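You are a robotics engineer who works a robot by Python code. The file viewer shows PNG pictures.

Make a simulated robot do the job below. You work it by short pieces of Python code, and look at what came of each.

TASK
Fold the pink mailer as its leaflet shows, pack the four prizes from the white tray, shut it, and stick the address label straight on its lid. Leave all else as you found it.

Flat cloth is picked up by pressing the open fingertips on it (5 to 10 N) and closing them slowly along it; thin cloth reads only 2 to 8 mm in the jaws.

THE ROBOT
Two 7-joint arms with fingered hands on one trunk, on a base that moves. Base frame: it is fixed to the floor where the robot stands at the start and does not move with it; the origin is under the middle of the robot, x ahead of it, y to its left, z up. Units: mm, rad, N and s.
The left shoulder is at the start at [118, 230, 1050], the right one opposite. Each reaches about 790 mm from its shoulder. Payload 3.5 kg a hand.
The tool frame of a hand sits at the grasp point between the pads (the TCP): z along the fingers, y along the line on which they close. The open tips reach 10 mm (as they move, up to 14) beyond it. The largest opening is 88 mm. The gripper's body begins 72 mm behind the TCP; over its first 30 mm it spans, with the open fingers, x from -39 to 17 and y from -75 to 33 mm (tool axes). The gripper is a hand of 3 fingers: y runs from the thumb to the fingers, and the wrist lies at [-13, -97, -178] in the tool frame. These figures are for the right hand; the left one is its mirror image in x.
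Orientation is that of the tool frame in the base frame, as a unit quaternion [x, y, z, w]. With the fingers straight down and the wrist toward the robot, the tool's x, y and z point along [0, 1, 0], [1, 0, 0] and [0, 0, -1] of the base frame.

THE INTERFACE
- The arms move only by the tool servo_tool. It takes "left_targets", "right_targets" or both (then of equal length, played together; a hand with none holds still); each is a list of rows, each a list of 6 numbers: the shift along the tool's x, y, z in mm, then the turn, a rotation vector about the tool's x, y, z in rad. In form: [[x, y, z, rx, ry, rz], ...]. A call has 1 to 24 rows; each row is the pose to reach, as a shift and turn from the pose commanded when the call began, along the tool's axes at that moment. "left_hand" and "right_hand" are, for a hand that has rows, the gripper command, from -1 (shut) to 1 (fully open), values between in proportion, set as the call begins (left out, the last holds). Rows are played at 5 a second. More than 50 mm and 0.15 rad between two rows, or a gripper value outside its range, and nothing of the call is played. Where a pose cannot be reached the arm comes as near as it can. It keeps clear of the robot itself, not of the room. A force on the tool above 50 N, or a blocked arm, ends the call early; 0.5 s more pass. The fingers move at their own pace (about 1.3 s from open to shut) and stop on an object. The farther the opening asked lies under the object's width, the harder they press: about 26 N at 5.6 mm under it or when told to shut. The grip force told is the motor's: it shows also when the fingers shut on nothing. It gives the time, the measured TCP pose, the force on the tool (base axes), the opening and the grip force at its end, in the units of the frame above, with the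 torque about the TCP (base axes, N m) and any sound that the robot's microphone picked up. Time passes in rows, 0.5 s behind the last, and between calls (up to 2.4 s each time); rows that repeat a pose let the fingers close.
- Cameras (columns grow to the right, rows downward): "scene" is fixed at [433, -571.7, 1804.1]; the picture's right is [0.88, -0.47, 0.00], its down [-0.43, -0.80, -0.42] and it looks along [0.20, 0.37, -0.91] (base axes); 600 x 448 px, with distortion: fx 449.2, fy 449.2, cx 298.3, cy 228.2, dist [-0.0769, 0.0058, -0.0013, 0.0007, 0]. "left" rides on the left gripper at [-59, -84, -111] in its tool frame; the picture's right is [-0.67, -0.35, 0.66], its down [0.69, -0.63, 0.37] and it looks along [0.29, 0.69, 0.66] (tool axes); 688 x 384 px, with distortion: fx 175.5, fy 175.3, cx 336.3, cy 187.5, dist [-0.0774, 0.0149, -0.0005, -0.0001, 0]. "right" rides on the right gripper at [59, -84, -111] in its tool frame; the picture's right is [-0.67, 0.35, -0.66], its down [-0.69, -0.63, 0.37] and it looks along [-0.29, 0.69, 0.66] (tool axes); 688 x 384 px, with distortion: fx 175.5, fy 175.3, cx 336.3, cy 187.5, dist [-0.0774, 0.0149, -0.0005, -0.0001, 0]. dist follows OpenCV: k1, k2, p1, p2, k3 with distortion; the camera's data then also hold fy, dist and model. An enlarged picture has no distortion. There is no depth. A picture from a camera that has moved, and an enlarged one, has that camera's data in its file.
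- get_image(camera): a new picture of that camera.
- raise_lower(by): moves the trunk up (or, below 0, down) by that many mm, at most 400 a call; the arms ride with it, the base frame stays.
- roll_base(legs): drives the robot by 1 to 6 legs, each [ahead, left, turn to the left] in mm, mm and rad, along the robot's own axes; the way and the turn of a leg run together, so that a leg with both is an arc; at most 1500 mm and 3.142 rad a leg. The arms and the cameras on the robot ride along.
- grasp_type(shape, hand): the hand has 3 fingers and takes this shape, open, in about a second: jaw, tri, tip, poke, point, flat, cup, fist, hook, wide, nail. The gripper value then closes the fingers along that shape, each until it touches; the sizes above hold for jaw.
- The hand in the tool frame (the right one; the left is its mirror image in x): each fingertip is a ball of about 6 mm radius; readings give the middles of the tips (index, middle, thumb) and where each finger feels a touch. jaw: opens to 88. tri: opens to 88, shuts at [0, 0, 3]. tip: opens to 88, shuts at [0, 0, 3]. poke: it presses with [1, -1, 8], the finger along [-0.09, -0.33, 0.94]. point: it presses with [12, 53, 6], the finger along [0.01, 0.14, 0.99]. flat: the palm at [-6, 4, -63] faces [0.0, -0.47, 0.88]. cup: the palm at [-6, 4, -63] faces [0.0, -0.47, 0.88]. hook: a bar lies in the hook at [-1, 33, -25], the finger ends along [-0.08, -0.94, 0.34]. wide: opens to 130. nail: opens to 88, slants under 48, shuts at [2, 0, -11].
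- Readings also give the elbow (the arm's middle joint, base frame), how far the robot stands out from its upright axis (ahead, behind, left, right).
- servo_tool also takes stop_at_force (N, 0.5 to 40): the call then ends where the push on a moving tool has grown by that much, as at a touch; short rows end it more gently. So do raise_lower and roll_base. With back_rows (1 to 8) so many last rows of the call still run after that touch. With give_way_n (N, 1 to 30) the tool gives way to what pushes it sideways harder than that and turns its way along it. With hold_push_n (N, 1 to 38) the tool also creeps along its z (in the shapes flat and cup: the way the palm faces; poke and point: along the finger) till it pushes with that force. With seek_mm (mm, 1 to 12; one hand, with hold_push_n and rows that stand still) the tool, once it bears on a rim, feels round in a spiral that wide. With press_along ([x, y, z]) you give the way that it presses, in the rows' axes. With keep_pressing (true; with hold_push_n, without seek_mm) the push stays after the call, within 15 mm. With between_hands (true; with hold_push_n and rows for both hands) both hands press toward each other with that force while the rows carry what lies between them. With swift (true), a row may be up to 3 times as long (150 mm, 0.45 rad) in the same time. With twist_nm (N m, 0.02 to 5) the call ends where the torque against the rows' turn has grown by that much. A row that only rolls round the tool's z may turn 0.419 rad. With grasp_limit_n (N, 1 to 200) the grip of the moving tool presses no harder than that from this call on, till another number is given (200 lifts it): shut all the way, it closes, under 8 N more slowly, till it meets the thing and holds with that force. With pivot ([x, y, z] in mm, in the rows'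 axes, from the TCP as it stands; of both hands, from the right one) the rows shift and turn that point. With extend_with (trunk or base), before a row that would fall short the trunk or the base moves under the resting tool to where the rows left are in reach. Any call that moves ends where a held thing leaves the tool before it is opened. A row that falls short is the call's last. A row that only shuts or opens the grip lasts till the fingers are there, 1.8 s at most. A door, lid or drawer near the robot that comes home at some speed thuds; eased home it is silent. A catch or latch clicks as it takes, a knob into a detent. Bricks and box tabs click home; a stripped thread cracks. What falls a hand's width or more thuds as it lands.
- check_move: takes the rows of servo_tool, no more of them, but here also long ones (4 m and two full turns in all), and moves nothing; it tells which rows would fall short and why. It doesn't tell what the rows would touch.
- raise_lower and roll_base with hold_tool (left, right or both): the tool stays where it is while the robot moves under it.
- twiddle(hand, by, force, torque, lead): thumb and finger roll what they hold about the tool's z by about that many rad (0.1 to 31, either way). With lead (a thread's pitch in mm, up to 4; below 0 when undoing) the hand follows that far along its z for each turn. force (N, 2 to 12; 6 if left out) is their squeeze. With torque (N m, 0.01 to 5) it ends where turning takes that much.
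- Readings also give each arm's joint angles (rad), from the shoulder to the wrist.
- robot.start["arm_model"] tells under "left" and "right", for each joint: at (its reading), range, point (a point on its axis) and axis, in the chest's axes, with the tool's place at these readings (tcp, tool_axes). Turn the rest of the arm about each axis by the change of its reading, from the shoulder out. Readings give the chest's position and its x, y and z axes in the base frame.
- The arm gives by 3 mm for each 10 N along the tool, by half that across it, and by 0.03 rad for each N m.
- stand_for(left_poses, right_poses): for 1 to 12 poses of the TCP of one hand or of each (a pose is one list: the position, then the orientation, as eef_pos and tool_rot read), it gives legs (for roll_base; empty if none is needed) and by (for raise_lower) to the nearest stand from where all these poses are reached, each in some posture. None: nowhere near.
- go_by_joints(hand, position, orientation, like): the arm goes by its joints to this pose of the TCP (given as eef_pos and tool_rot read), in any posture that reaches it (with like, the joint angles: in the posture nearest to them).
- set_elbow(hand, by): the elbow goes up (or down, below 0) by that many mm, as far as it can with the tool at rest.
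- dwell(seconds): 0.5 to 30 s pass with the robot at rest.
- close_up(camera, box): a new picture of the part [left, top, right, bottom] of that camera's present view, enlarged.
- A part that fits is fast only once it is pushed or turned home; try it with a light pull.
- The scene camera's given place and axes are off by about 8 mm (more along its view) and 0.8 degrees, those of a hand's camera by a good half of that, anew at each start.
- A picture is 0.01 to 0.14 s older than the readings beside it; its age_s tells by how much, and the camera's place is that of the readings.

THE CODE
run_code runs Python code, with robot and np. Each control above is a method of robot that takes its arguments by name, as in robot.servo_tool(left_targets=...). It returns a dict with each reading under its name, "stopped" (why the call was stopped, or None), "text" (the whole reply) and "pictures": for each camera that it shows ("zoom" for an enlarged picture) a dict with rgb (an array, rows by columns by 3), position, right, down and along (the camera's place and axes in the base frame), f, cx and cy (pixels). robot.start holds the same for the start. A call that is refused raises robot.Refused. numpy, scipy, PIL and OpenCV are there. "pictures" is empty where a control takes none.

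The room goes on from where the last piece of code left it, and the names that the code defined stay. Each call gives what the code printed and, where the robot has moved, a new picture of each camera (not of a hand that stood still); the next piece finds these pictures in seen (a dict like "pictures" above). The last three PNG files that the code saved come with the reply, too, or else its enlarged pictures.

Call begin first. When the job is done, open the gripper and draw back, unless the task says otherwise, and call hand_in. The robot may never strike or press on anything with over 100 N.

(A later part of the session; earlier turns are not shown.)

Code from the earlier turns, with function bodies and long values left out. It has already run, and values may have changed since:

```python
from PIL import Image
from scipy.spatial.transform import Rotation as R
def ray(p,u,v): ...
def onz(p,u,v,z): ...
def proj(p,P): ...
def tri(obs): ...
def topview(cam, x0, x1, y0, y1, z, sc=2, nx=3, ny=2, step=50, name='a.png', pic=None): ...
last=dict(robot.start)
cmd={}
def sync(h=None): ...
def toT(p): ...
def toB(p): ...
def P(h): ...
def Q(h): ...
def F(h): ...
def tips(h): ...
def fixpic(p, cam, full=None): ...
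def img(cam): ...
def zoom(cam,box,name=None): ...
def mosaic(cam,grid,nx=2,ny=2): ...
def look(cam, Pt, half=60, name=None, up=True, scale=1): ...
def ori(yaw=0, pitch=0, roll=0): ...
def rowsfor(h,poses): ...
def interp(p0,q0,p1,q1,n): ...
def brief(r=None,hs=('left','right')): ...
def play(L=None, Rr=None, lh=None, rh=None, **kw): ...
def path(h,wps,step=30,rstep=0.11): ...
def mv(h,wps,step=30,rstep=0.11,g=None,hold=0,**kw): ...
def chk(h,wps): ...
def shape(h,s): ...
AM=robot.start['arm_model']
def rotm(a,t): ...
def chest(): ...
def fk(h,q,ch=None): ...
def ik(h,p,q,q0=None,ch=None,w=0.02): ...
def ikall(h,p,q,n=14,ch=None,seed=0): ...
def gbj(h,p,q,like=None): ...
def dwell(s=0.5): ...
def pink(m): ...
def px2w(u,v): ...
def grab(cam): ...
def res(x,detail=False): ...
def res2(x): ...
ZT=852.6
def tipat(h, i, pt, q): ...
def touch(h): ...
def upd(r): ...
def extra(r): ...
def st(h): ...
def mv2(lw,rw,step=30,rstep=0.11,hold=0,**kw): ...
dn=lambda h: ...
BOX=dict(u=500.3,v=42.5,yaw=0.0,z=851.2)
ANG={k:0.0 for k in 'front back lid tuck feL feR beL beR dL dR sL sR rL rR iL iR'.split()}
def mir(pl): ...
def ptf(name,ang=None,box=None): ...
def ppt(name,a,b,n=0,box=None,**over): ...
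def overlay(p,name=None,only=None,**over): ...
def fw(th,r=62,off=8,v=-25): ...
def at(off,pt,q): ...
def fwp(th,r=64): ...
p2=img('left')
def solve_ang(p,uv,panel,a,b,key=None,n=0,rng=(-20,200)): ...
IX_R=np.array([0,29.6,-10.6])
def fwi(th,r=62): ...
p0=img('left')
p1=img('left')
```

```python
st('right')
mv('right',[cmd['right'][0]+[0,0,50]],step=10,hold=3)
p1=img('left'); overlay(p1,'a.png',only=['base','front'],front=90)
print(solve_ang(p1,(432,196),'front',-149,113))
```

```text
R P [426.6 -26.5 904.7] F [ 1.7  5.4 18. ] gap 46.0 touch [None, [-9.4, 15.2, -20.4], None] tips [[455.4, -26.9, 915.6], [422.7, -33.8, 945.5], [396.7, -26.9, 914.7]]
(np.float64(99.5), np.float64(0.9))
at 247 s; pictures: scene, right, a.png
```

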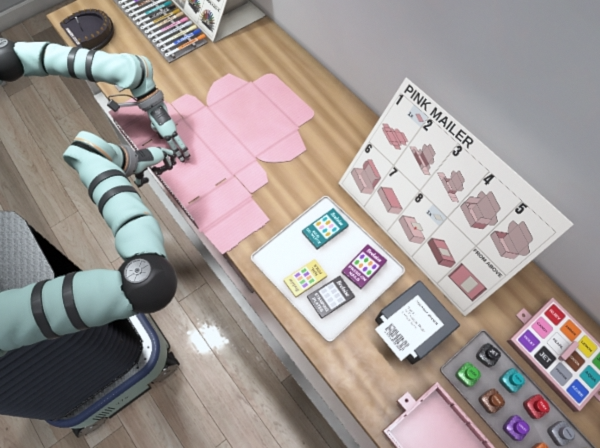

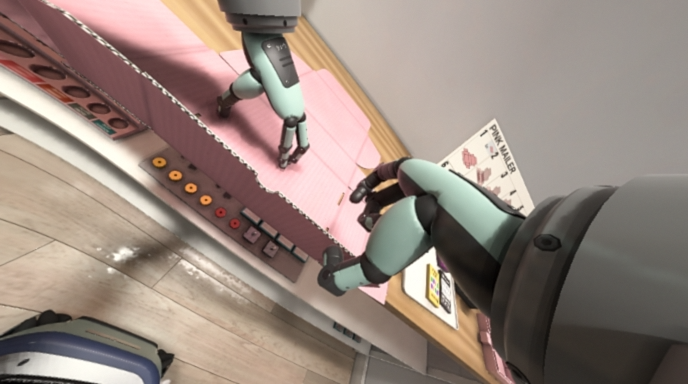

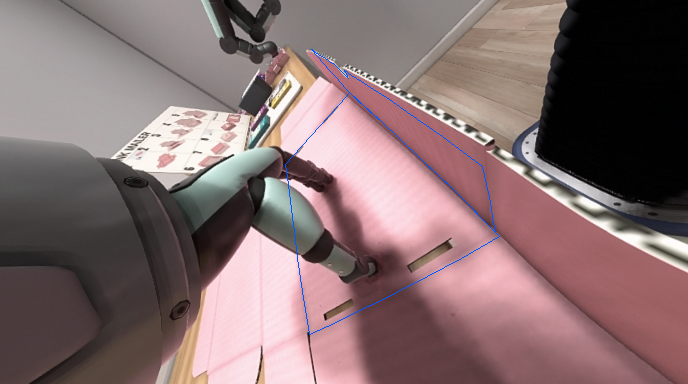

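```python
ANG['front']=88
def stand(dx=0,dy=0,dyaw=0):
    cp,cR=chest(); b=toT([*last['robot x, y, heading'][:2],0]); Rz=R.from_euler('z',dyaw,degrees=True).as_matrix()
    return b+np.array([dx,dy,0])+Rz@(cp-b), Rz@cR
def follow(h,poses,ch=None,q0=None,verbose=True):
    rg=np.array(AM[h]['range']); q=np.array(q0 if q0 is not None else last[h+'_joint angles']); worst=0; out=[]
    for p_,r_ in poses:
        for it in range(2): q,e=ik(h,p_,r_,q,ch,w=0.01)
        worst=max(worst,e); out.append(q)
        if verbose: print('  e %.3f'%e,q,'elbow',fk(h,q,ch)[2][3].round())
    return worst,out
MID_R=np.array([-8.9,88.8,-15.6]); MID_L=MID_R*[-1,1,1]
def backpose(th,r=105,b=-88,pitch=20):
    H=np.array([BOX['u']+74.5,BOX['v'],852.0]); Rh=R.from_euler('y',-th,degrees=True)
    return at(MID_R,H+Rh.apply([r,b,-9.5]),Rh*ori(90,pitch))
for dx,dy,dyaw in ((120,0,0),(90,0,15)):
    ch=stand(dx,dy,dyaw); print(dx,dy,dyaw)
    follow('right',[([550,-200,950],ori(45,0))]+[backpose(t) for t in (5,30,60,90,110,130)],ch)
    follow('left',[([426,110,910],ori(0,0)),([440,110,1010],ori(0,-10)),at(MID_L,[510,97,858],ori(-90,-5))],ch)
```

```text
120 0 0
  e 0.000 [ 0.94  1.32 -0.72  1.97  1.78 -1.16  0.36] elbow [ 275. -467. 1112.]
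  e 0.001 [ 1.24  0.39 -0.37  0.2   2.23 -1.71 -1.39] elbow [ 409. -241. 1041.]
  e 0.000 [ 0.88  0.53 -0.26  1.05  2.02 -1.41 -1.41] elbow [ 345. -314.  965.]
  e 0.000 [ 0.63  0.48 -0.08  1.49  1.84 -1.2  -1.74] elbow [ 286. -324.  914.]
  e 0.000 [ 0.41  0.31  0.09  1.73  1.87 -1.14 -2.3 ] elbow [ 224. -291.  867.]
  e 0.000 [ 0.3   0.15  0.19  1.79  2.05 -1.24 -2.76] elbow [ 188. -254.  847.]
  e 0.000 [ 0.33 -0.19  0.51  1.75  2.22 -1.78 -2.99] elbow [ 184. -159.  846.]
  e 0.000 [ 1.42  0.83 -1.38  2.44  1.46 -2.13  2.61] elbow [ 396.  401. 1113.]
  e 0.000 [ 1.64  0.94 -1.15  2.31  1.96 -2.05  2.38] elbow [ 392.  409. 1190.]
  e 0.000 [ 0.73  0.77 -0.5   1.81  1.92 -1.76 -0.22] elbow [298. 445. 968.]
90 0 15
  e 0.000 [ 1.27  1.85 -1.37  2.08  1.89 -0.65  0.14] elbow [ 278. -444. 1225.]
  e 0.000 [ 1.44  0.91 -2.29  0.75  0.18  1.35  0.5 ] elbow [ 443. -269. 1109.]
  e 0.000 [ 1.51  1.2  -2.1   1.23  0.34  0.87  0.14] elbow [ 417. -332. 1161.]
  e 0.000 [ 1.28  1.45 -1.71  1.63  0.69  0.59 -0.63] elbow [ 366. -396. 1160.]
  e 0.000 [ 1.01  1.54 -1.51  1.86  1.02  0.81 -1.64] elbow [ 334. -424. 1146.]
  e 0.000 [ 0.84  1.51 -1.43  1.9   0.93  1.08 -2.11] elbow [ 324. -431. 1125.]
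  e 0.000 [ 0.69  1.43 -1.36  1.85  0.69  1.33 -2.49] elbow [ 318. -430. 1091.]
  e 0.000 [ 1.34  0.53 -1.22  2.12  1.33 -2.02  2.15] elbow [ 294.  407. 1062.]
  e 0.000 [ 1.61  0.57 -1.07  1.95  1.84 -2.07  2.08] elbow [ 313.  398. 1149.]
  e 0.000 [ 1.02  0.36 -0.59  1.35  1.88 -1.9  -0.39] elbow [259. 385. 975.]
at 247 s; pictures: none, as the robot has not moved
```

```python
def backpose(th,r=None,b=-85):
    H=np.array([BOX['u']+74.5,BOX['v'],852.0]); Rh=R.from_euler('y',-th,degrees=True)
    T=[5,30,60,90,110,135]
    roll=np.interp(th,T,[5,28,52,72,85,100]); pitch=np.interp(th,T,[20,28,40,50,55,60])
    if r is None: r=105
    return at(MID_R,H+Rh.apply([r,b,-9.5]),R.from_euler('y',-roll,degrees=True)*ori(90,pitch))
for dx,dy,dyaw in ((140,0,0),(130,0,8),(130,40,8)):
    ch=stand(dx,dy,dyaw); print(dx,dy,dyaw)
    follow('right',[([550,-200,950],ori(45,0)),([600,-200,930],ori(70,10))]+[backpose(t) for t in (5,15,30,45,60,75,90,110,130)],ch)
for t in (5,30,60,90,130):
    p_,q_=backpose(t); Rm,tt=ptf('back',{**ANG,'back':t})
    pts=np.array([[9.7,81,-19.4],[34.3,46.6,-39.3],[25,0,-70],[59,-84,-111],[-13,-97,-178]])
    print(t,((p_+q_.apply(pts)-tt)@Rm).round().tolist())
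```

```text
140 0 0
  e 0.000 [ 0.99  1.42 -0.83  2.06  1.76 -1.05  0.38] elbow [ 283. -476. 1136.]
  e 0.000 [ 0.86  1.15 -0.6   1.63  2.21 -1.24 -0.45] elbow [ 311. -447. 1064.]
  e 0.000 [ 1.04  0.54 -0.57  0.69  2.35 -1.56 -1.22] elbow [ 396. -297.  999.]
  e 0.000 [ 0.97  0.57 -0.5   0.84  2.32 -1.47 -1.34] elbow [ 382. -312.  987.]
  e 0.000 [ 0.88  0.57 -0.39  0.98  2.3  -1.39 -1.54] elbow [ 364. -323.  969.]
  e 0.000 [ 0.83  0.55 -0.3   1.03  2.36 -1.41 -1.75] elbow [ 354. -322.  957.]
  e 0.000 [ 0.8   0.51 -0.21  1.06  2.43 -1.49 -1.94] elbow [ 348. -317.  947.]
  e 0.000 [ 0.77  0.49 -0.16  1.11  2.49 -1.56 -2.06] elbow [ 342. -315.  939.]
  e 0.000 [ 0.74  0.48 -0.13  1.16  2.55 -1.65 -2.18] elbow [ 336. -313.  933.]
  e 0.000 [ 0.69  0.46 -0.1   1.26  2.58 -1.74 -2.32] elbow [ 323. -313.  922.]
  e 0.000 [ 0.63  0.44 -0.08  1.37  2.59 -1.82 -2.45] elbow [ 307. -313.  910.]
130 0 8
  e 0.000 [ 1.19  1.73 -1.21  2.14  1.78 -0.74  0.3 ] elbow [ 288. -465. 1206.]
  e 0.000 [ 0.87  1.49 -0.85  1.73  2.44 -0.93 -0.7 ] elbow [ 319. -456. 1137.]
  e 0.000 [ 0.95  0.83 -0.81  0.91  2.61 -1.35 -1.29] elbow [ 405. -332. 1015.]
  e 0.000 [ 0.89  0.86 -0.73  1.02  2.58 -1.25 -1.44] elbow [ 392. -346. 1008.]
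  e 0.000 [ 0.79  0.87 -0.59  1.13  2.56 -1.17 -1.67] elbow [ 374. -359.  995.]
  e 0.000 [ 0.72  0.83 -0.47  1.17  2.61 -1.19 -1.89] elbow [ 363. -359.  979.]
  e 0.000 [ 0.68  0.79 -0.37  1.2   2.67 -1.28 -2.08] elbow [ 355. -355.  967.]
  e 0.000 [ 0.64  0.77 -0.3   1.24  2.71 -1.35 -2.22] elbow [ 348. -354.  958.]
  e 0.000 [ 0.61  0.74 -0.25  1.28  2.75 -1.44 -2.34] elbow [ 342. -352.  951.]
  e 0.000 [ 0.56  0.73 -0.2   1.38  2.76 -1.53 -2.49] elbow [ 329. -354.  941.]
  e 0.000 [ 0.5   0.71 -0.16  1.47  2.74 -1.59 -2.63] elbow [ 314. -356.  930.]
130 40 8
  e 0.000 [ 1.22  1.82 -1.29  2.09  1.96 -0.68  0.03] elbow [ 265. -430. 1220.]
  e 0.000 [ 0.93  1.57 -0.99  1.66  2.65 -0.95 -0.9 ] elbow [ 308. -422. 1159.]
  e 0.000 [ 0.99  0.9  -0.94  0.84  2.8  -1.4  -1.39] elbow [ 405. -305. 1031.]
  e 0.000 [ 0.92  0.94 -0.86  0.95  2.78 -1.29 -1.55] elbow [ 392. -321. 1027.]
  e 0.000 [ 0.82  0.97 -0.72  1.07  2.78 -1.21 -1.79] elbow [ 374. -337. 1017.]
  e 0.000 [ 0.75  0.94 -0.59  1.11  2.83 -1.24 -2.  ] elbow [ 362. -340. 1003.]
  e 0.000 [ 0.69  0.89 -0.45  1.13  2.85 -1.33 -2.16] elbow [ 354. -336.  987.]
  e 0.000 [ 0.64  0.85 -0.33  1.18  2.85 -1.43 -2.26] elbow [ 345. -333.  973.]
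  e 0.000 [ 0.6   0.8  -0.23  1.23  2.85 -1.55 -2.34] elbow [ 338. -328.  960.]
  e 0.000 [ 0.54  0.78 -0.16  1.32  2.85 -1.64 -2.48] elbow [ 324. -329.  949.]
  e 0.000 [ 0.47  0.76 -0.11  1.42  2.83 -1.7  -2.62] elbow [ 307. -331.  937.]
5 [[161.0, -94.0, -8.0], [136.0, -133.0, -1.0], [146.0, -187.0, 12.0], [112.0, -280.0, 22.0], [184.0, -315.0, 80.0]]
30 [[161.0, -94.0, -8.0], [137.0, -133.0, -6.0], [146.0, -189.0, -1.0], [112.0, -282.0, -3.0], [186.0, -325.0, 47.0]]
60 [[161.0, -93.0, -9.0], [136.0, -133.0, -12.0], [144.0, -188.0, -20.0], [108.0, -279.0, -37.0], [185.0, -332.0, -5.0]]
90 [[162.0, -93.0, -7.0], [134.0, -130.0, -12.0], [138.0, -184.0, -30.0], [94.0, -269.0, -56.0], [172.0, -329.0, -47.0]]
130 [[162.0, -92.0, -4.0], [131.0, -127.0, -7.0], [125.0, -177.0, -32.0], [69.0, -256.0, -56.0], [142.0, -320.0, -76.0]]
at 247 s; pictures: none, as the robot has not moved
```

```python
mv('right',[([440,-250,1010],ori(30,0))])
sync('left'); mv('left',[cmd['left'][0]+[0,0,110]],step=15)
mv2([([400,150,1030],ori(-30,0))],[([430,-260,1030],ori(45,0))])
r=upd(robot.roll_base(legs=[[140,0,0]])); extra(r); sync(); print(last['robot x, y, heading'])
shape('right','flat')
chk('left',[([426,15,980],ori(0,0)),([426,15,910],ori(0,0)),([440,15,1010],ori(0,-10))])
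m=topview('scene',330,900,-280,380,ZT,sc=1.5,nx=2,ny=2,name='a.png',step=25)
```

```text
[70.6, 40.6, 0.169]
every row is in reach
left fingertips at the last pose, as now bent (base frame): [[480.0, 92.0, 998.0], [479.0, 106.0, 998.0], [383.0, 80.0, 1017.0]]
at 259 s; pictures: scene, right, left, a.png
```

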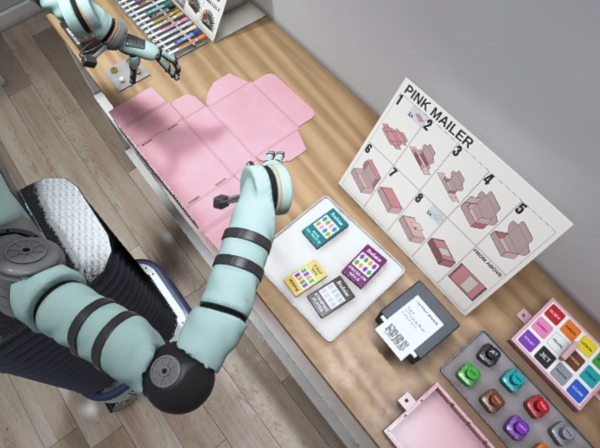

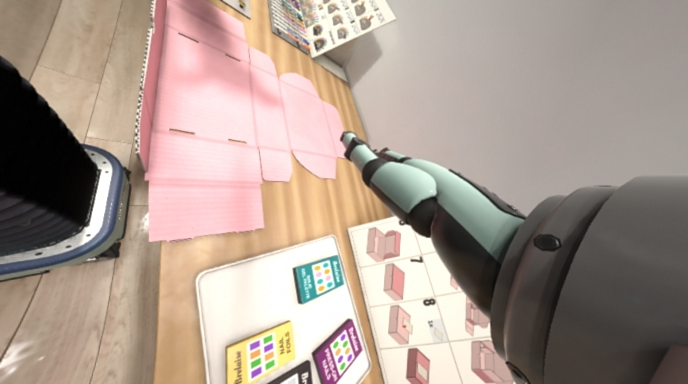

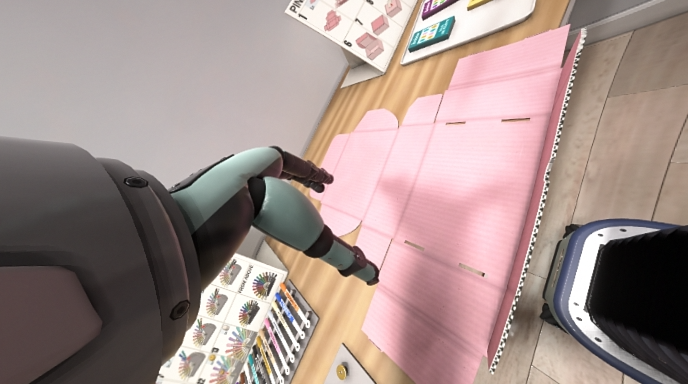

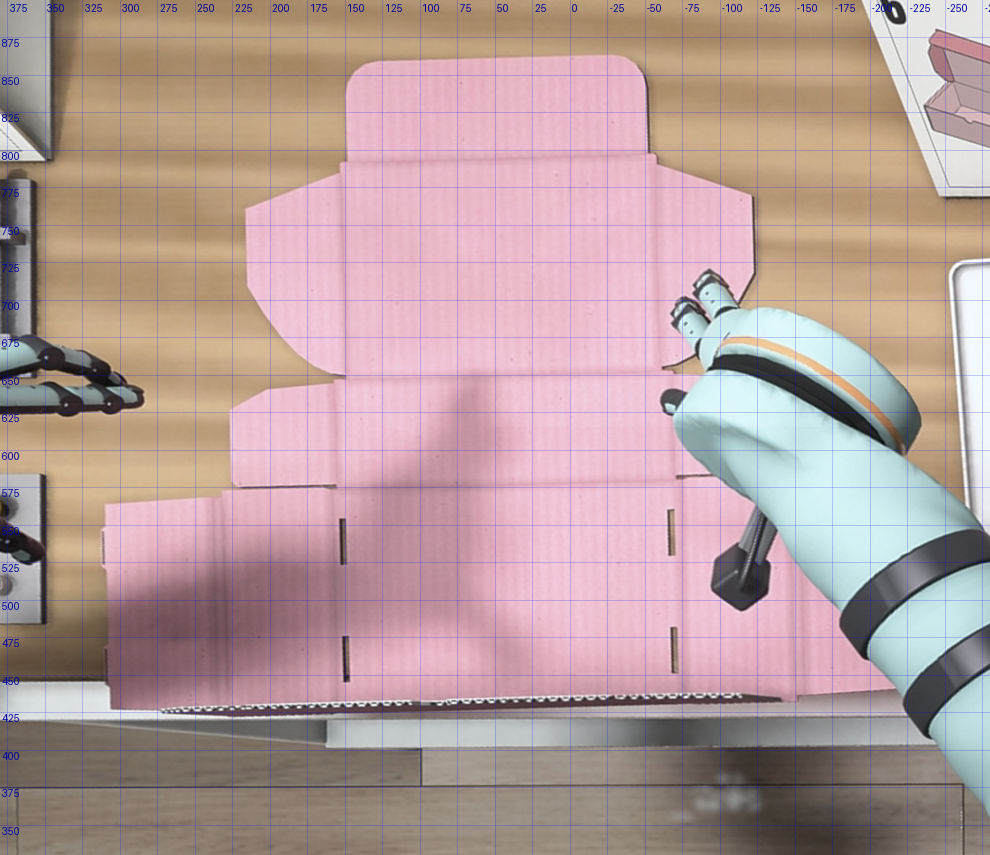

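```python
BOX.update(u=503.3,v=43.6,yaw=1.6,z=852.3)
mv('right',[([560,-290,960],ori(60,5))])
mv('left',[([427,8,985],ori(0,0))],g=0.0)
mv('left',[[427,8,911]],step=12,hold=1); st('left')
mv('left',[None],g=-1,hold=8,grasp_limit_n=8); st('left')
mv('left',[([428,8,941],ori(0,-3))],step=6,hold=1); st('left')
mv('left',[([446,8,1011],ori(0,-14))],step=8,hold=2); st('left')
a=look('right',[680,-70,870],150,'a.png')
```

```text
L P [430.6   7.4 910.7] F [-0.4  0.6 -0.2] gap 43.0 touch None tips [[458.1, 1.5, 907.5], [458.8, 16.1, 908.0], [403.3, 7.3, 907.7]]
L P [428.8   7.1 910.4] F [-0.3  0.1 -0.1] gap 0.1 touch [[-6.0, 0.3, 4.5], [9.2, -0.3, 2.3], [0.2, -3.2, 1.9]] tips [[431.5, 0.6, 906.3], [433.4, 16.5, 908.4], [420.5, 7.3, 907.8]]
L P [427.6   8.7 940.8] F [-0.8 -0.8  0.1] gap 0.1 touch [[-5.0, -1.3, 3.9], [9.6, -0.6, 2.0], [0.0, -5.1, 2.3]] tips [[430.0, 4.2, 936.5], [432.1, 18.1, 938.6], [419.2, 8.9, 938.6]]
L P [ 445.3    7.4 1009.1] F [0.5 0.9 0. ] gap 0.1 touch [[-6.4, -1.1, 3.7], [11.0, -1.1, 2.3], [-0.1, -4.1, 2.1]] tips [[446.9, 2.4, 1005.0], [447.6, 17.8, 1007.1], [436.6, 7.6, 1008.5]]
at 274 s; pictures: scene, right, left, a.png
```

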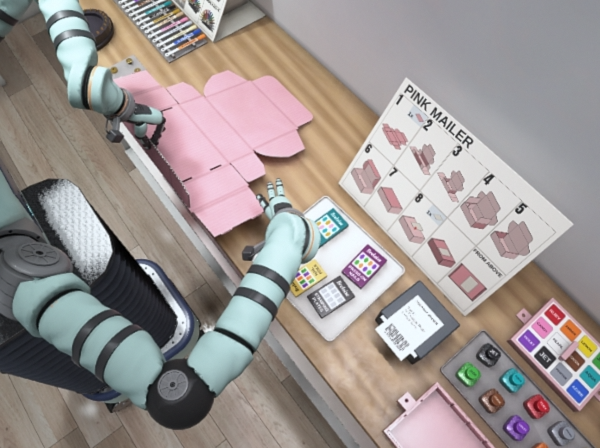

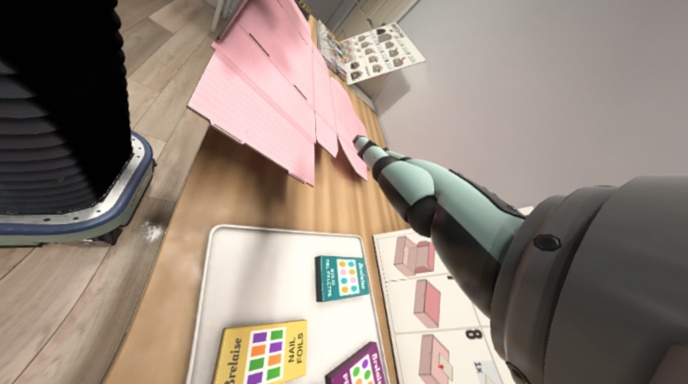

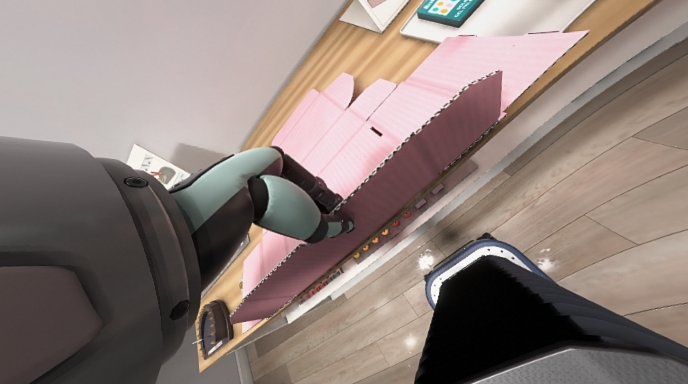

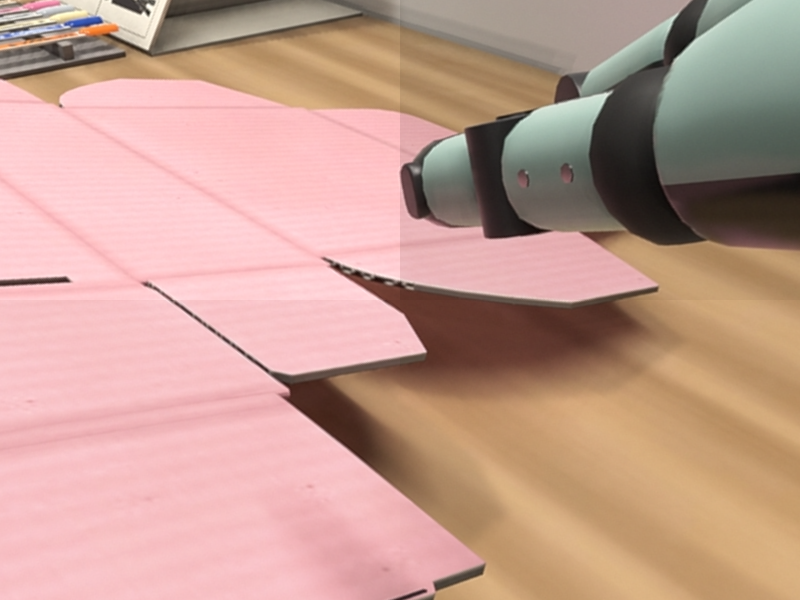

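```python
ar=a
b=look('scene',[680,-70,880],130,'a.png')
```

```text
at 274 s; pictures: a.png
```

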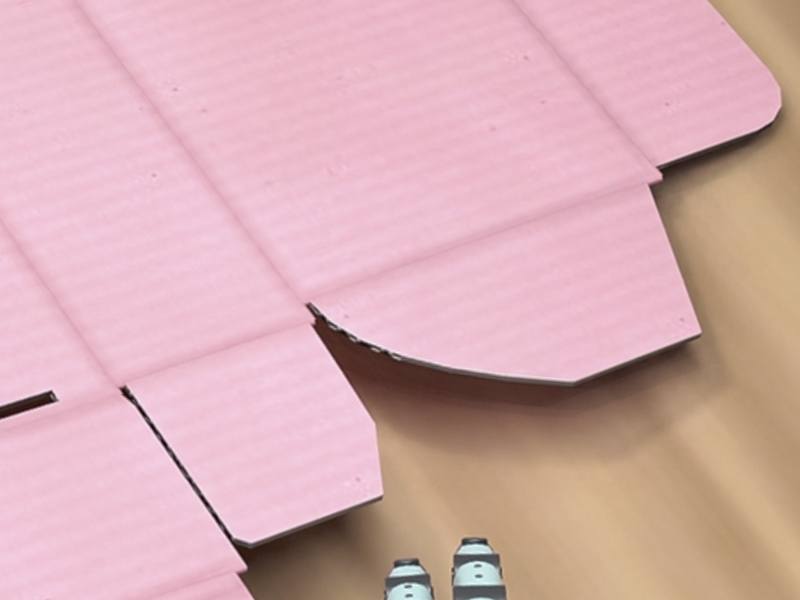

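```python
pts=[tri([ray(ar,*x),ray(b,*y)]) for x,y in (((572,303),(574,382)),((657,288),(700,334)),((425,353),(382,496)),((324,259),(309,304)))]
for p_ in pts: print(p_)
print(last['right_fingertips'])
if pts[0][0][2]>868:
    mv('right',[at(MID_R,[684,-150,885],ori(88,8))],hold=1)
    mv('right',[at(MID_R,[684,-135,859],ori(90,10))],step=8,hold=2); st('right')
    mv('right',[at(MID_R,[684,-90,859],ori(90,17))],step=6,hold=1); st('right')
    mv('right',[at(MID_R,[684,-42,859],ori(90,20))],step=6,hold=2); st('right')
a=look('right',[680,-60,870],110,'a.png')
```

```text
(array([ 709.18, -128.46,  883.54]), [0.03855970213260965, 0.038559702132490034])
(array([ 759.36, -127.24,  871.69]), [0.1718416758654648, 0.17184167586558502])
(array([ 628.62, -143.73,  902.31]), [0.0101116500403327, 0.010111650040245883])
(array([648.63, -66.04, 895.73]), [0.20461388333502034, 0.2046138833351349])
[[10.2, 80.8, -21.2], [-9.0, 89.4, -16.5], [34.5, 48.2, -39.0]]
R P [ 674.3 -218.8  829.2] F [-0.2 -1.   0.1] gap 80.4 touch None tips [[664.4, -142.6, 863.6], [683.6, -133.4, 860.3], [640.0, -177.7, 875.7]]
R P [ 676.1 -170.   817. ] F [0.  0.1 0.1] gap 80.4 touch None tips [[665.8, -99.2, 861.2], [685.0, -89.6, 859.4], [641.4, -135.6, 868.5]]
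R P [ 674.2 -119.5  813.1] F [ 0.3 -0.1 -0.8] gap 80.4 touch None tips [[664.0, -50.8, 860.5], [683.2, -41.1, 859.0], [639.7, -87.5, 866.2]]
at 282 s; pictures: scene, right, a.png
```

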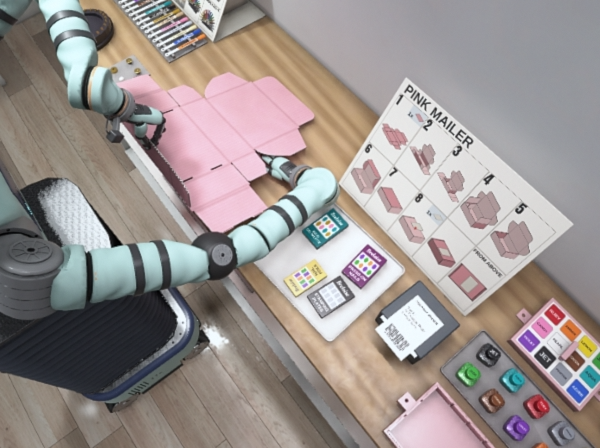

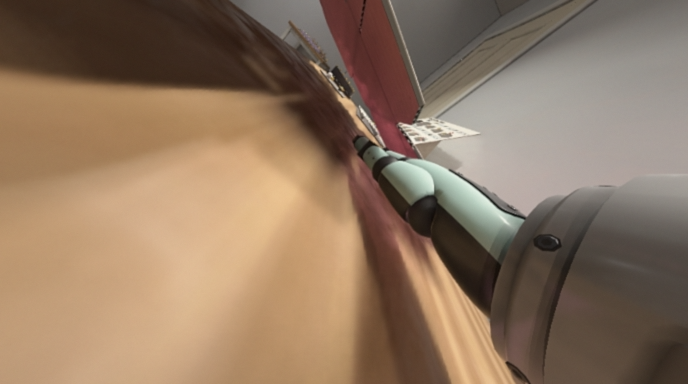

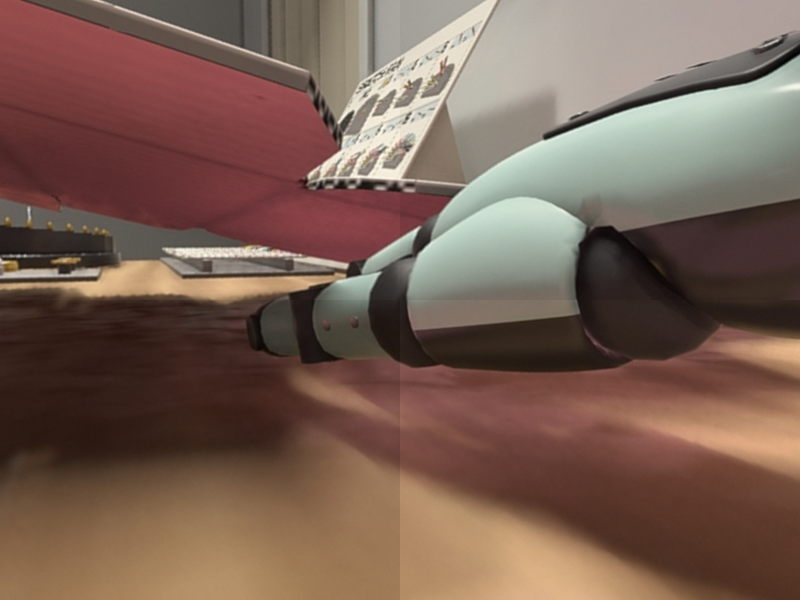

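```python
mv('left',[([432,8,945],ori(0,-4)),([429,8,913],ori(0,0))],step=8,hold=2); st('left'); st('right')
mv('left',[None],g=0.0,hold=5)
mv('left',[[429,8,990]],step=15)
mv('left',[([500,200,1000],ori(-80,-5))])
shape('left','flat')
m=topview('scene',330,900,-280,380,ZT,sc=1.5,nx=2,ny=2,name='a.png',step=25)
```

```text
L P [429.    8.  914.8] F [-0.3  0.1 -0.3] gap 0.2 touch [[-6.7, -0.8, 4.0], [9.3, -1.0, 0.3], [-0.4, -4.3, 2.0]] tips [[430.3, 2.2, 910.4], [432.1, 17.6, 913.7], [419.9, 6.1, 913.3]]
R P [ 674.1 -119.6  813. ] F [-0.2  0.7  0.1] gap 80.4 touch [None, [-9.6, 37.1, -69.6], None] tips [[663.8, -50.8, 860.4], [683.0, -41.1, 858.9], [639.5, -87.6, 866.0]]
at 294 s; pictures: scene, left, a.png
```

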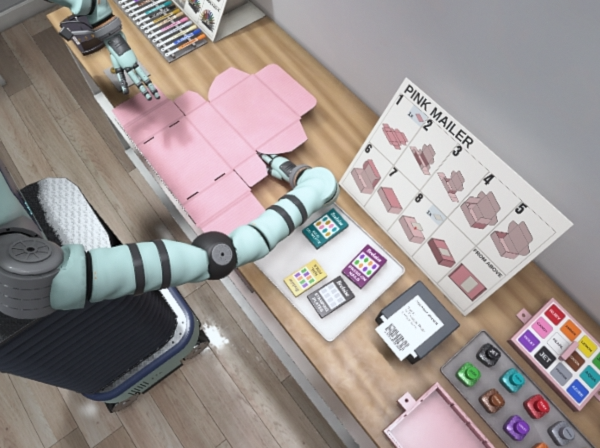

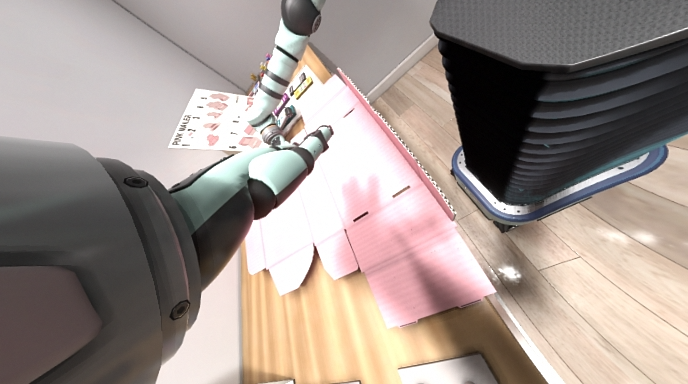

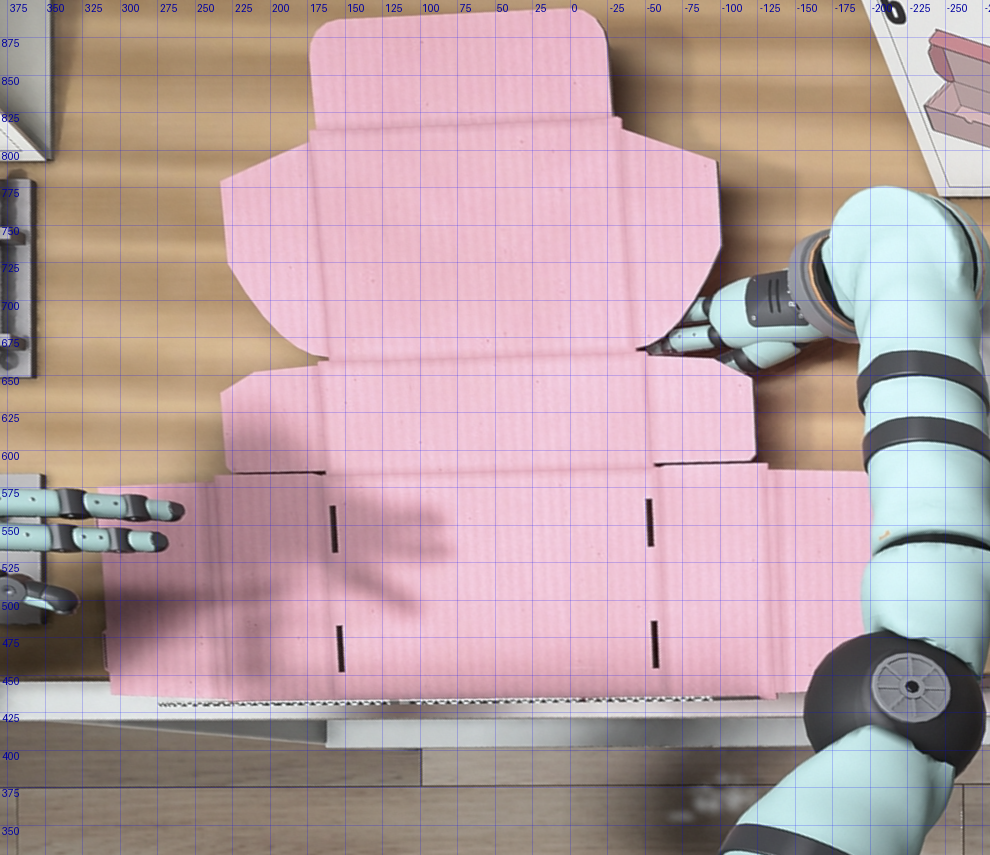

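```python
qL=ori(-88,-12)
mv('left',[at(MID_L,[522,92,900],qL)],hold=1)
mv('left',[at(MID_L,[522,92,862],qL)],step=5,hold=1); st('left')
mv('left',[None],hold=16,hold_push_n=12,keep_pressing=True,press_along=dn('left')); st('left'); st('right')
m=topview('scene',400,700,-150,250,ZT,sc=2.5,nx=2,ny=2,name='a.png',step=25)
```

```text
L P [511.2 186.2 866.8] F [0.9 0.5 2.7] gap 0.1 touch [None, [9.4, 91.6, -14.1], None] tips [[506.2, 106.6, 866.8], [523.4, 94.6, 866.0], [479.6, 129.8, 894.7]]
L P [512.  184.3 857. ] F [ 0.8 -0.7 11.3] gap 0.1 touch [None, [8.9, 90.7, -13.8], None] tips [[506.2, 101.5, 861.5], [524.9, 93.0, 857.4], [480.4, 128.6, 886.3]]
R P [ 674.  -119.8  813.7] F [ 0.1 -0.2 -3. ] gap 0.0 touch [None, [-7.2, 41.1, -65.3], [30.7, 36.0, -54.0]] tips [[663.8, -50.1, 859.3], [682.7, -41.2, 861.0], [640.6, -89.0, 866.1]]
at 301 s; pictures: scene, right, left, a.png
```

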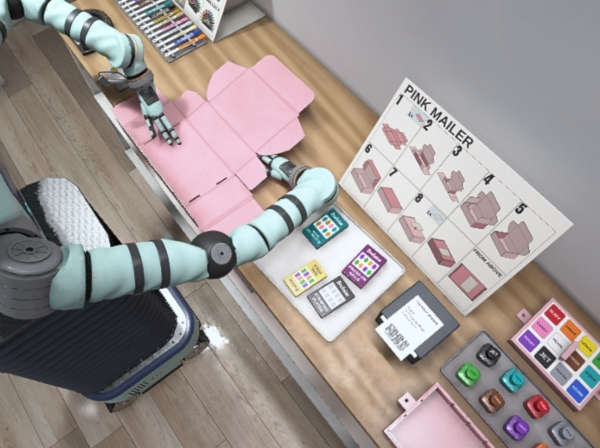

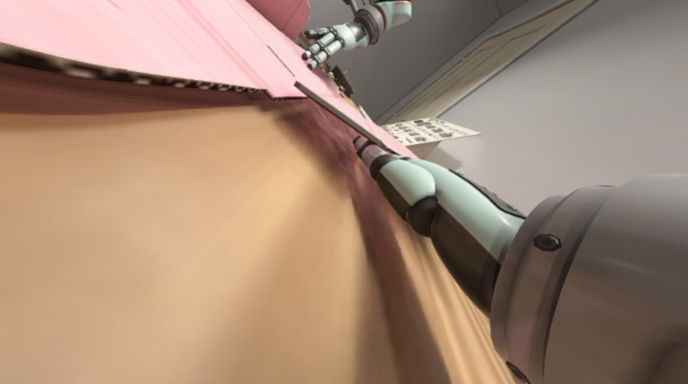

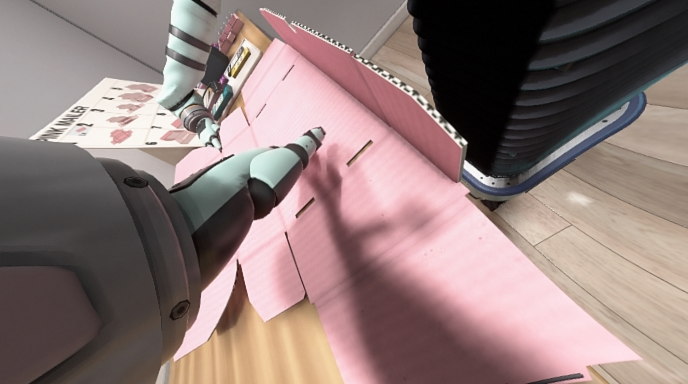

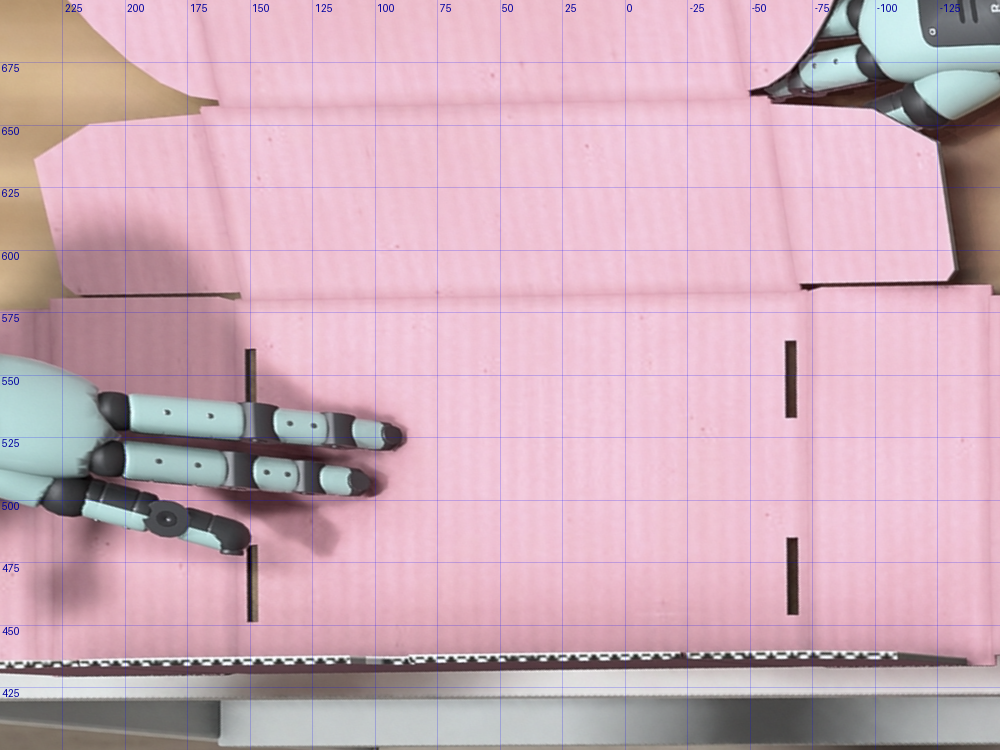

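```python
BOX.update(u=506.5,v=41.2,yaw=0.6)
mv('left',[None],hold=6,hold_push_n=15,keep_pressing=True,press_along=dn('left'))
for th0,th1 in ((10,30),(30,60)):
    play(Rr=[backpose(t) for t in np.linspace(th0,th1,9)]+[backpose(th1)]*3); print(th1); st('right'); st('left')
print(last['right_joint angles'],toT(last['right_elbow']))
overlay(img('left'),'a.png',only=['base','back','lid','beL','dL'],back=60)
```

```text
Traceback (most recent call last):
  File "code43", line 5, in <module>
    play(Rr=[backpose(t) for t in np.linspace(th0,th1,9)]+[backpose(th1)]*3); print(th1); st('right'); st('left')
    ~~~~^^^^^^^^^^^^^^^^^^^^^^^^^^^^^^^^^^^^^^^^^^^^^^^^^^^^^^^^^^^^^^^^^^^^
  File "code8", line 85, in play
    r=upd(robot.servo_tool(**a)); extra(r)
          ~~~~~~~~~~~~~~~~^^^^^
Refused: row 1 steps farther than a row can; nothing moved
at 303 s; pictures: scene
```

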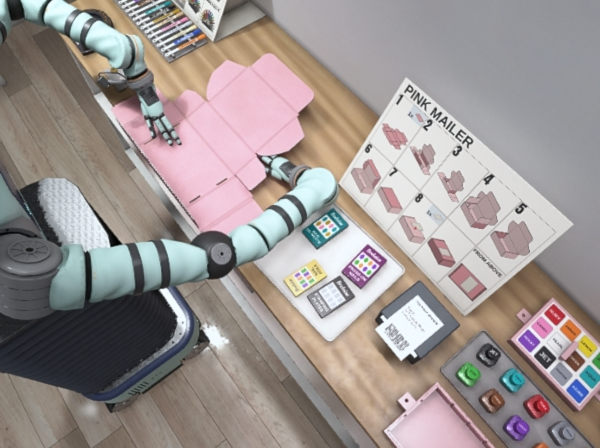

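```python
for th0,th1 in ((10,30),(30,60)):
    mv('right',[backpose(t) for t in np.linspace(th0,th1,9)],rstep=0.06,hold=3); print(th1); st('right'); st('left')
print(last['right_joint angles'],toT(last['right_elbow']))
overlay(img('left'),'a.png',only=['base','back','lid','beL','dL'],back=60)
```

```text
30
R P [ 694.1 -116.   845.3] F [ 1.  -1.1 -3. ] gap 0.0 touch [None, [-7.6, 59.9, -49.6], None] tips [[659.7, -53.4, 889.3], [676.8, -44.2, 901.0], [637.2, -92.7, 880.8]]
L P [510.8 182.1 854.6] F [-0.5 -1.5 15.3] gap 80.7 touch [None, [9.0, 90.1, -14.7], None] tips [[503.9, 98.3, 861.0], [523.4, 91.9, 854.8], [478.9, 126.8, 884.1]]
60
R P [ 688.1 -102.7  893.4] F [ 0.6 -1.9  6.4] gap 0.0 touch [None, [-7.4, 65.1, -48.5], None] tips [[630.3, -51.3, 925.8], [641.6, -42.4, 940.8], [619.1, -91.1, 905.4]]
L P [510.4 182.2 854.6] F [-0.3 -1.5 14.2] gap 80.7 touch [None, [9.7, 89.5, -13.1], None] tips [[503.4, 98.4, 861.2], [522.9, 92.0, 855.0], [478.3, 126.9, 884.2]]
[0.817, 0.555, -0.297, 1.054, 2.449, -1.431, -1.948] [ 352.15 -326.58  966.7 ]
at 310 s; pictures: scene, right, left, a.png
```

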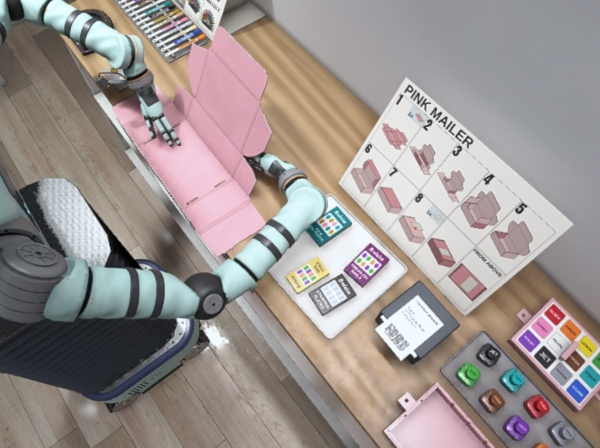

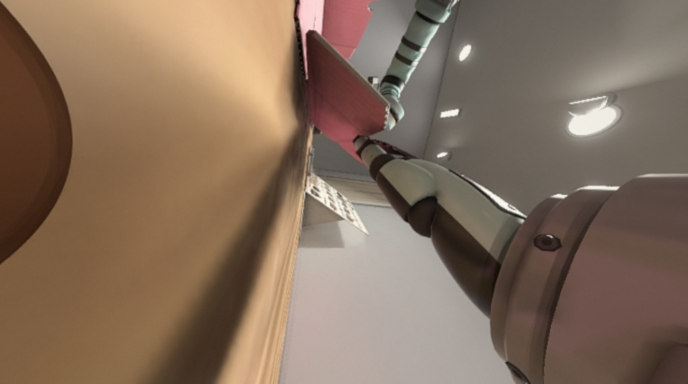

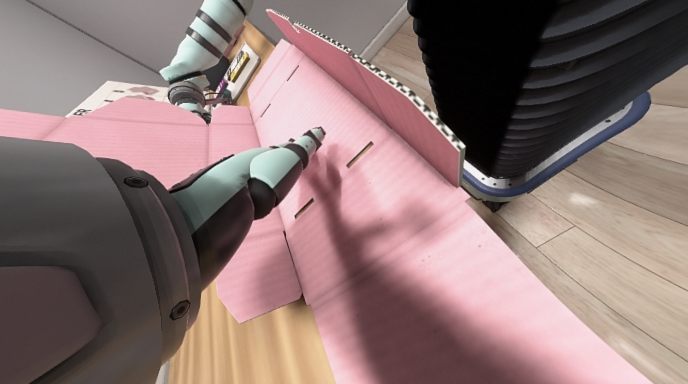

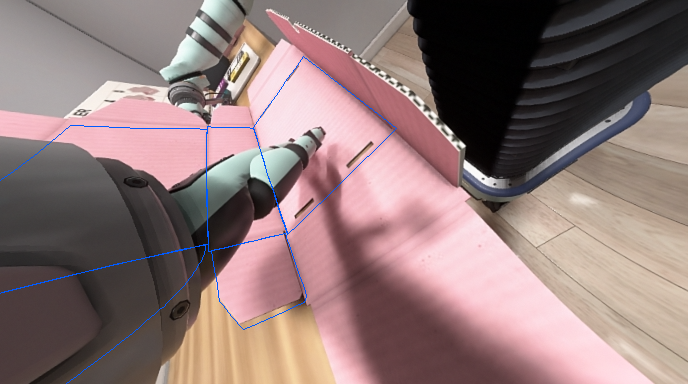

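```python
CAM_R=np.array([59,-84,-111.]); CAM_L=CAM_R*[-1,1,1]
def backpose(th,r=105,b=-85,tail=13):
    H=np.array([BOX['u']+74.5,BOX['v'],852.0]); Rh=R.from_euler('y',-th,degrees=True)
    T=[5,30,60,90,110,135]
    roll=np.interp(th,T,[5,28,52,72,85,100]); pitch=np.interp(th,T,[20,28,40,50,55,60])
    return at(MID_R,H+Rh.apply([r,b,-9.5]),R.from_euler('x',-tail,degrees=True)*R.from_euler('y',-roll,degrees=True)*ori(90,pitch))
for t in (60,90,110,130):
    p_,q_=backpose(t); print(t,(p_+q_.apply(CAM_R)).round())
mv('right',[backpose(60)],rstep=0.05,hold=3); st('right')
mv('right',[backpose(t) for t in np.linspace(65,95,7)],rstep=0.06,hold=3); st('right'); st('left')
print(last['right_joint angles'],toT(last['right_elbow']))
overlay(img('left'),'a.png',only=['base','back','lid','beL','dL'],back=95)
overlay(look('scene',[560,20,950],300),'b.png',back=95)
```

```text
60 [ 630. -250.  907.]
90 [ 637. -243.  914.]
110 [ 635. -233.  921.]
130 [ 627. -223.  923.]
R P [ 688.8 -110.9  906.1] F [ 0.9 -0.2 -0.5] gap 0.0 touch [None, [-8.1, 63.8, -46.5], None] tips [[630.0, -55.2, 927.7], [637.9, -42.7, 943.5], [619.6, -98.3, 915.1]]
R P [655.9 -92.6 938.2] F [ 1.4 -0.3 -0.1] gap 0.0 touch [None, [-5.4, 92.3, -21.2], None] tips [[584.2, -55.1, 938.3], [582.4, -43.5, 955.5], [586.8, -97.4, 922.3]]
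L P [510.5 182.4 854.5] F [-0.6 -1.3 14.4] gap 80.7 touch [None, [9.4, 89.8, -13.9], None] tips [[503.5, 98.6, 861.1], [522.5, 91.5, 855.7], [478.5, 127.1, 884.1]]
[0.787, 0.621, -0.288, 1.29, 2.452, -1.552, -2.143] [ 343.26 -346.68  970.8 ]
at 316 s; pictures: scene, right, a.png, b.png
```

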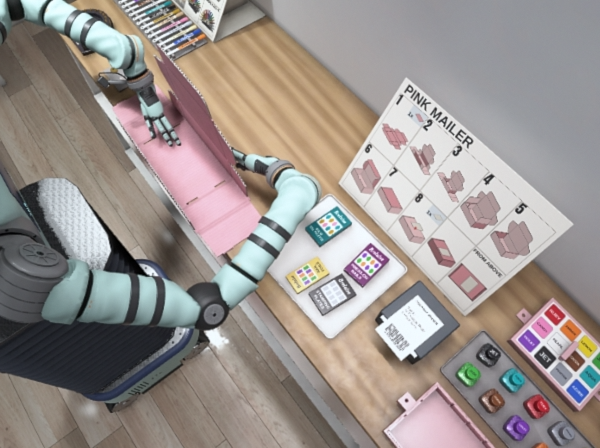

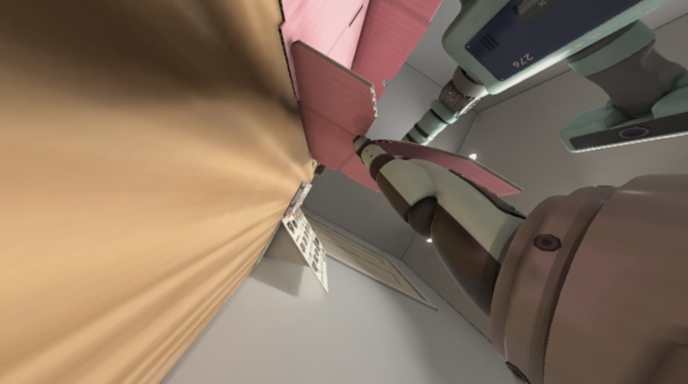

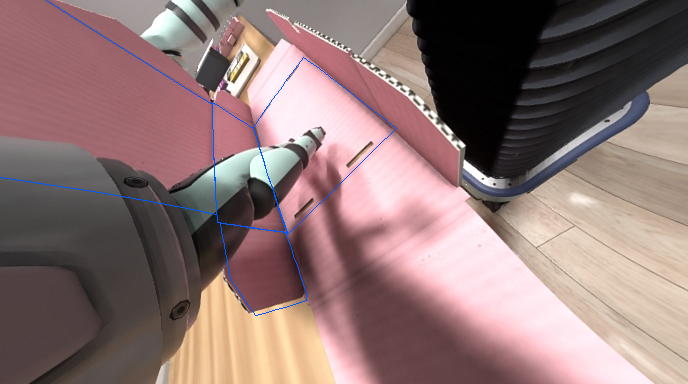

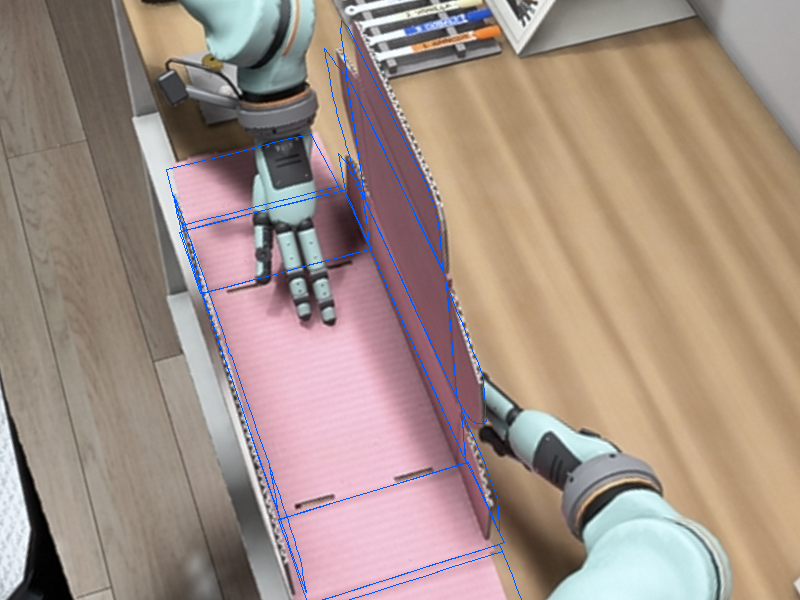

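```python
mv('right',[backpose(t) for t in np.linspace(90,58,7)],rstep=0.08,hold=1)
sync('left'); mv('left',[cmd['left'][0]+[0,0,20]],step=7)
qL=ori(-88,0)
mv('left',[at(MID_L,[500,88,875],qL)],step=10,hold=1)
mv('left',[at(MID_L,[500,88,860],qL)],step=5,hold=1)
mv('left',[None],hold=14,hold_push_n=14,keep_pressing=True,press_along=dn('left')); st('left')
mv('right',[backpose(t,r=95) for t in np.linspace(62,112,11)],rstep=0.08,hold=3); st('right')
mv('right',[backpose(t,r=92) for t in np.linspace(115,128,4)],rstep=0.08,hold=3); st('right'); st('left')
print(last['right_joint angles'],toT(last['right_elbow']))
overlay(img('right'),'a.png',only=['base','back','lid','beR','dR'],back=122)
overlay(look('scene',[540,20,930],250),'b.png',back=122)
```

```text
L P [487.9 174.9 833.6] F [-0.2  1.3 13.3] gap 80.7 touch [[-10.1, 80.7, -17.0], [8.1, 90.9, -16.2], None] tips [[480.5, 94.8, 858.6], [499.7, 85.3, 857.2], [455.4, 127.2, 874.1]]
R P [634.1 -84.7 938.2] F [2.  0.9 1.4] gap 0.0 touch [None, [-4.5, 96.6, -15.6], None] tips [[559.3, -55.8, 927.1], [552.8, -44.4, 945.2], [569.6, -97.0, 911.2]]
R P [616.1 -76.8 938. ] F [2.4 1.8 0.9] gap 0.0 touch [None, [-5.4, 92.9, -23.2], None] tips [[542.3, -54.6, 915.2], [530.2, -48.7, 933.2], [557.8, -95.1, 901.9]]
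L P [487.7 172.6 835.4] F [-1.4 -1.8 13.8] gap 0.1 touch [None, [8.7, 88.7, -13.5], None] tips [[480.2, 92.7, 859.5], [499.9, 85.0, 856.3], [455.1, 125.2, 876.0]]
[0.723, 0.583, -0.251, 1.368, 2.505, -1.71, -2.409] [ 329.55 -337.86  952.  ]
at 330 s; pictures: scene, right, left, a.png, b.png
```

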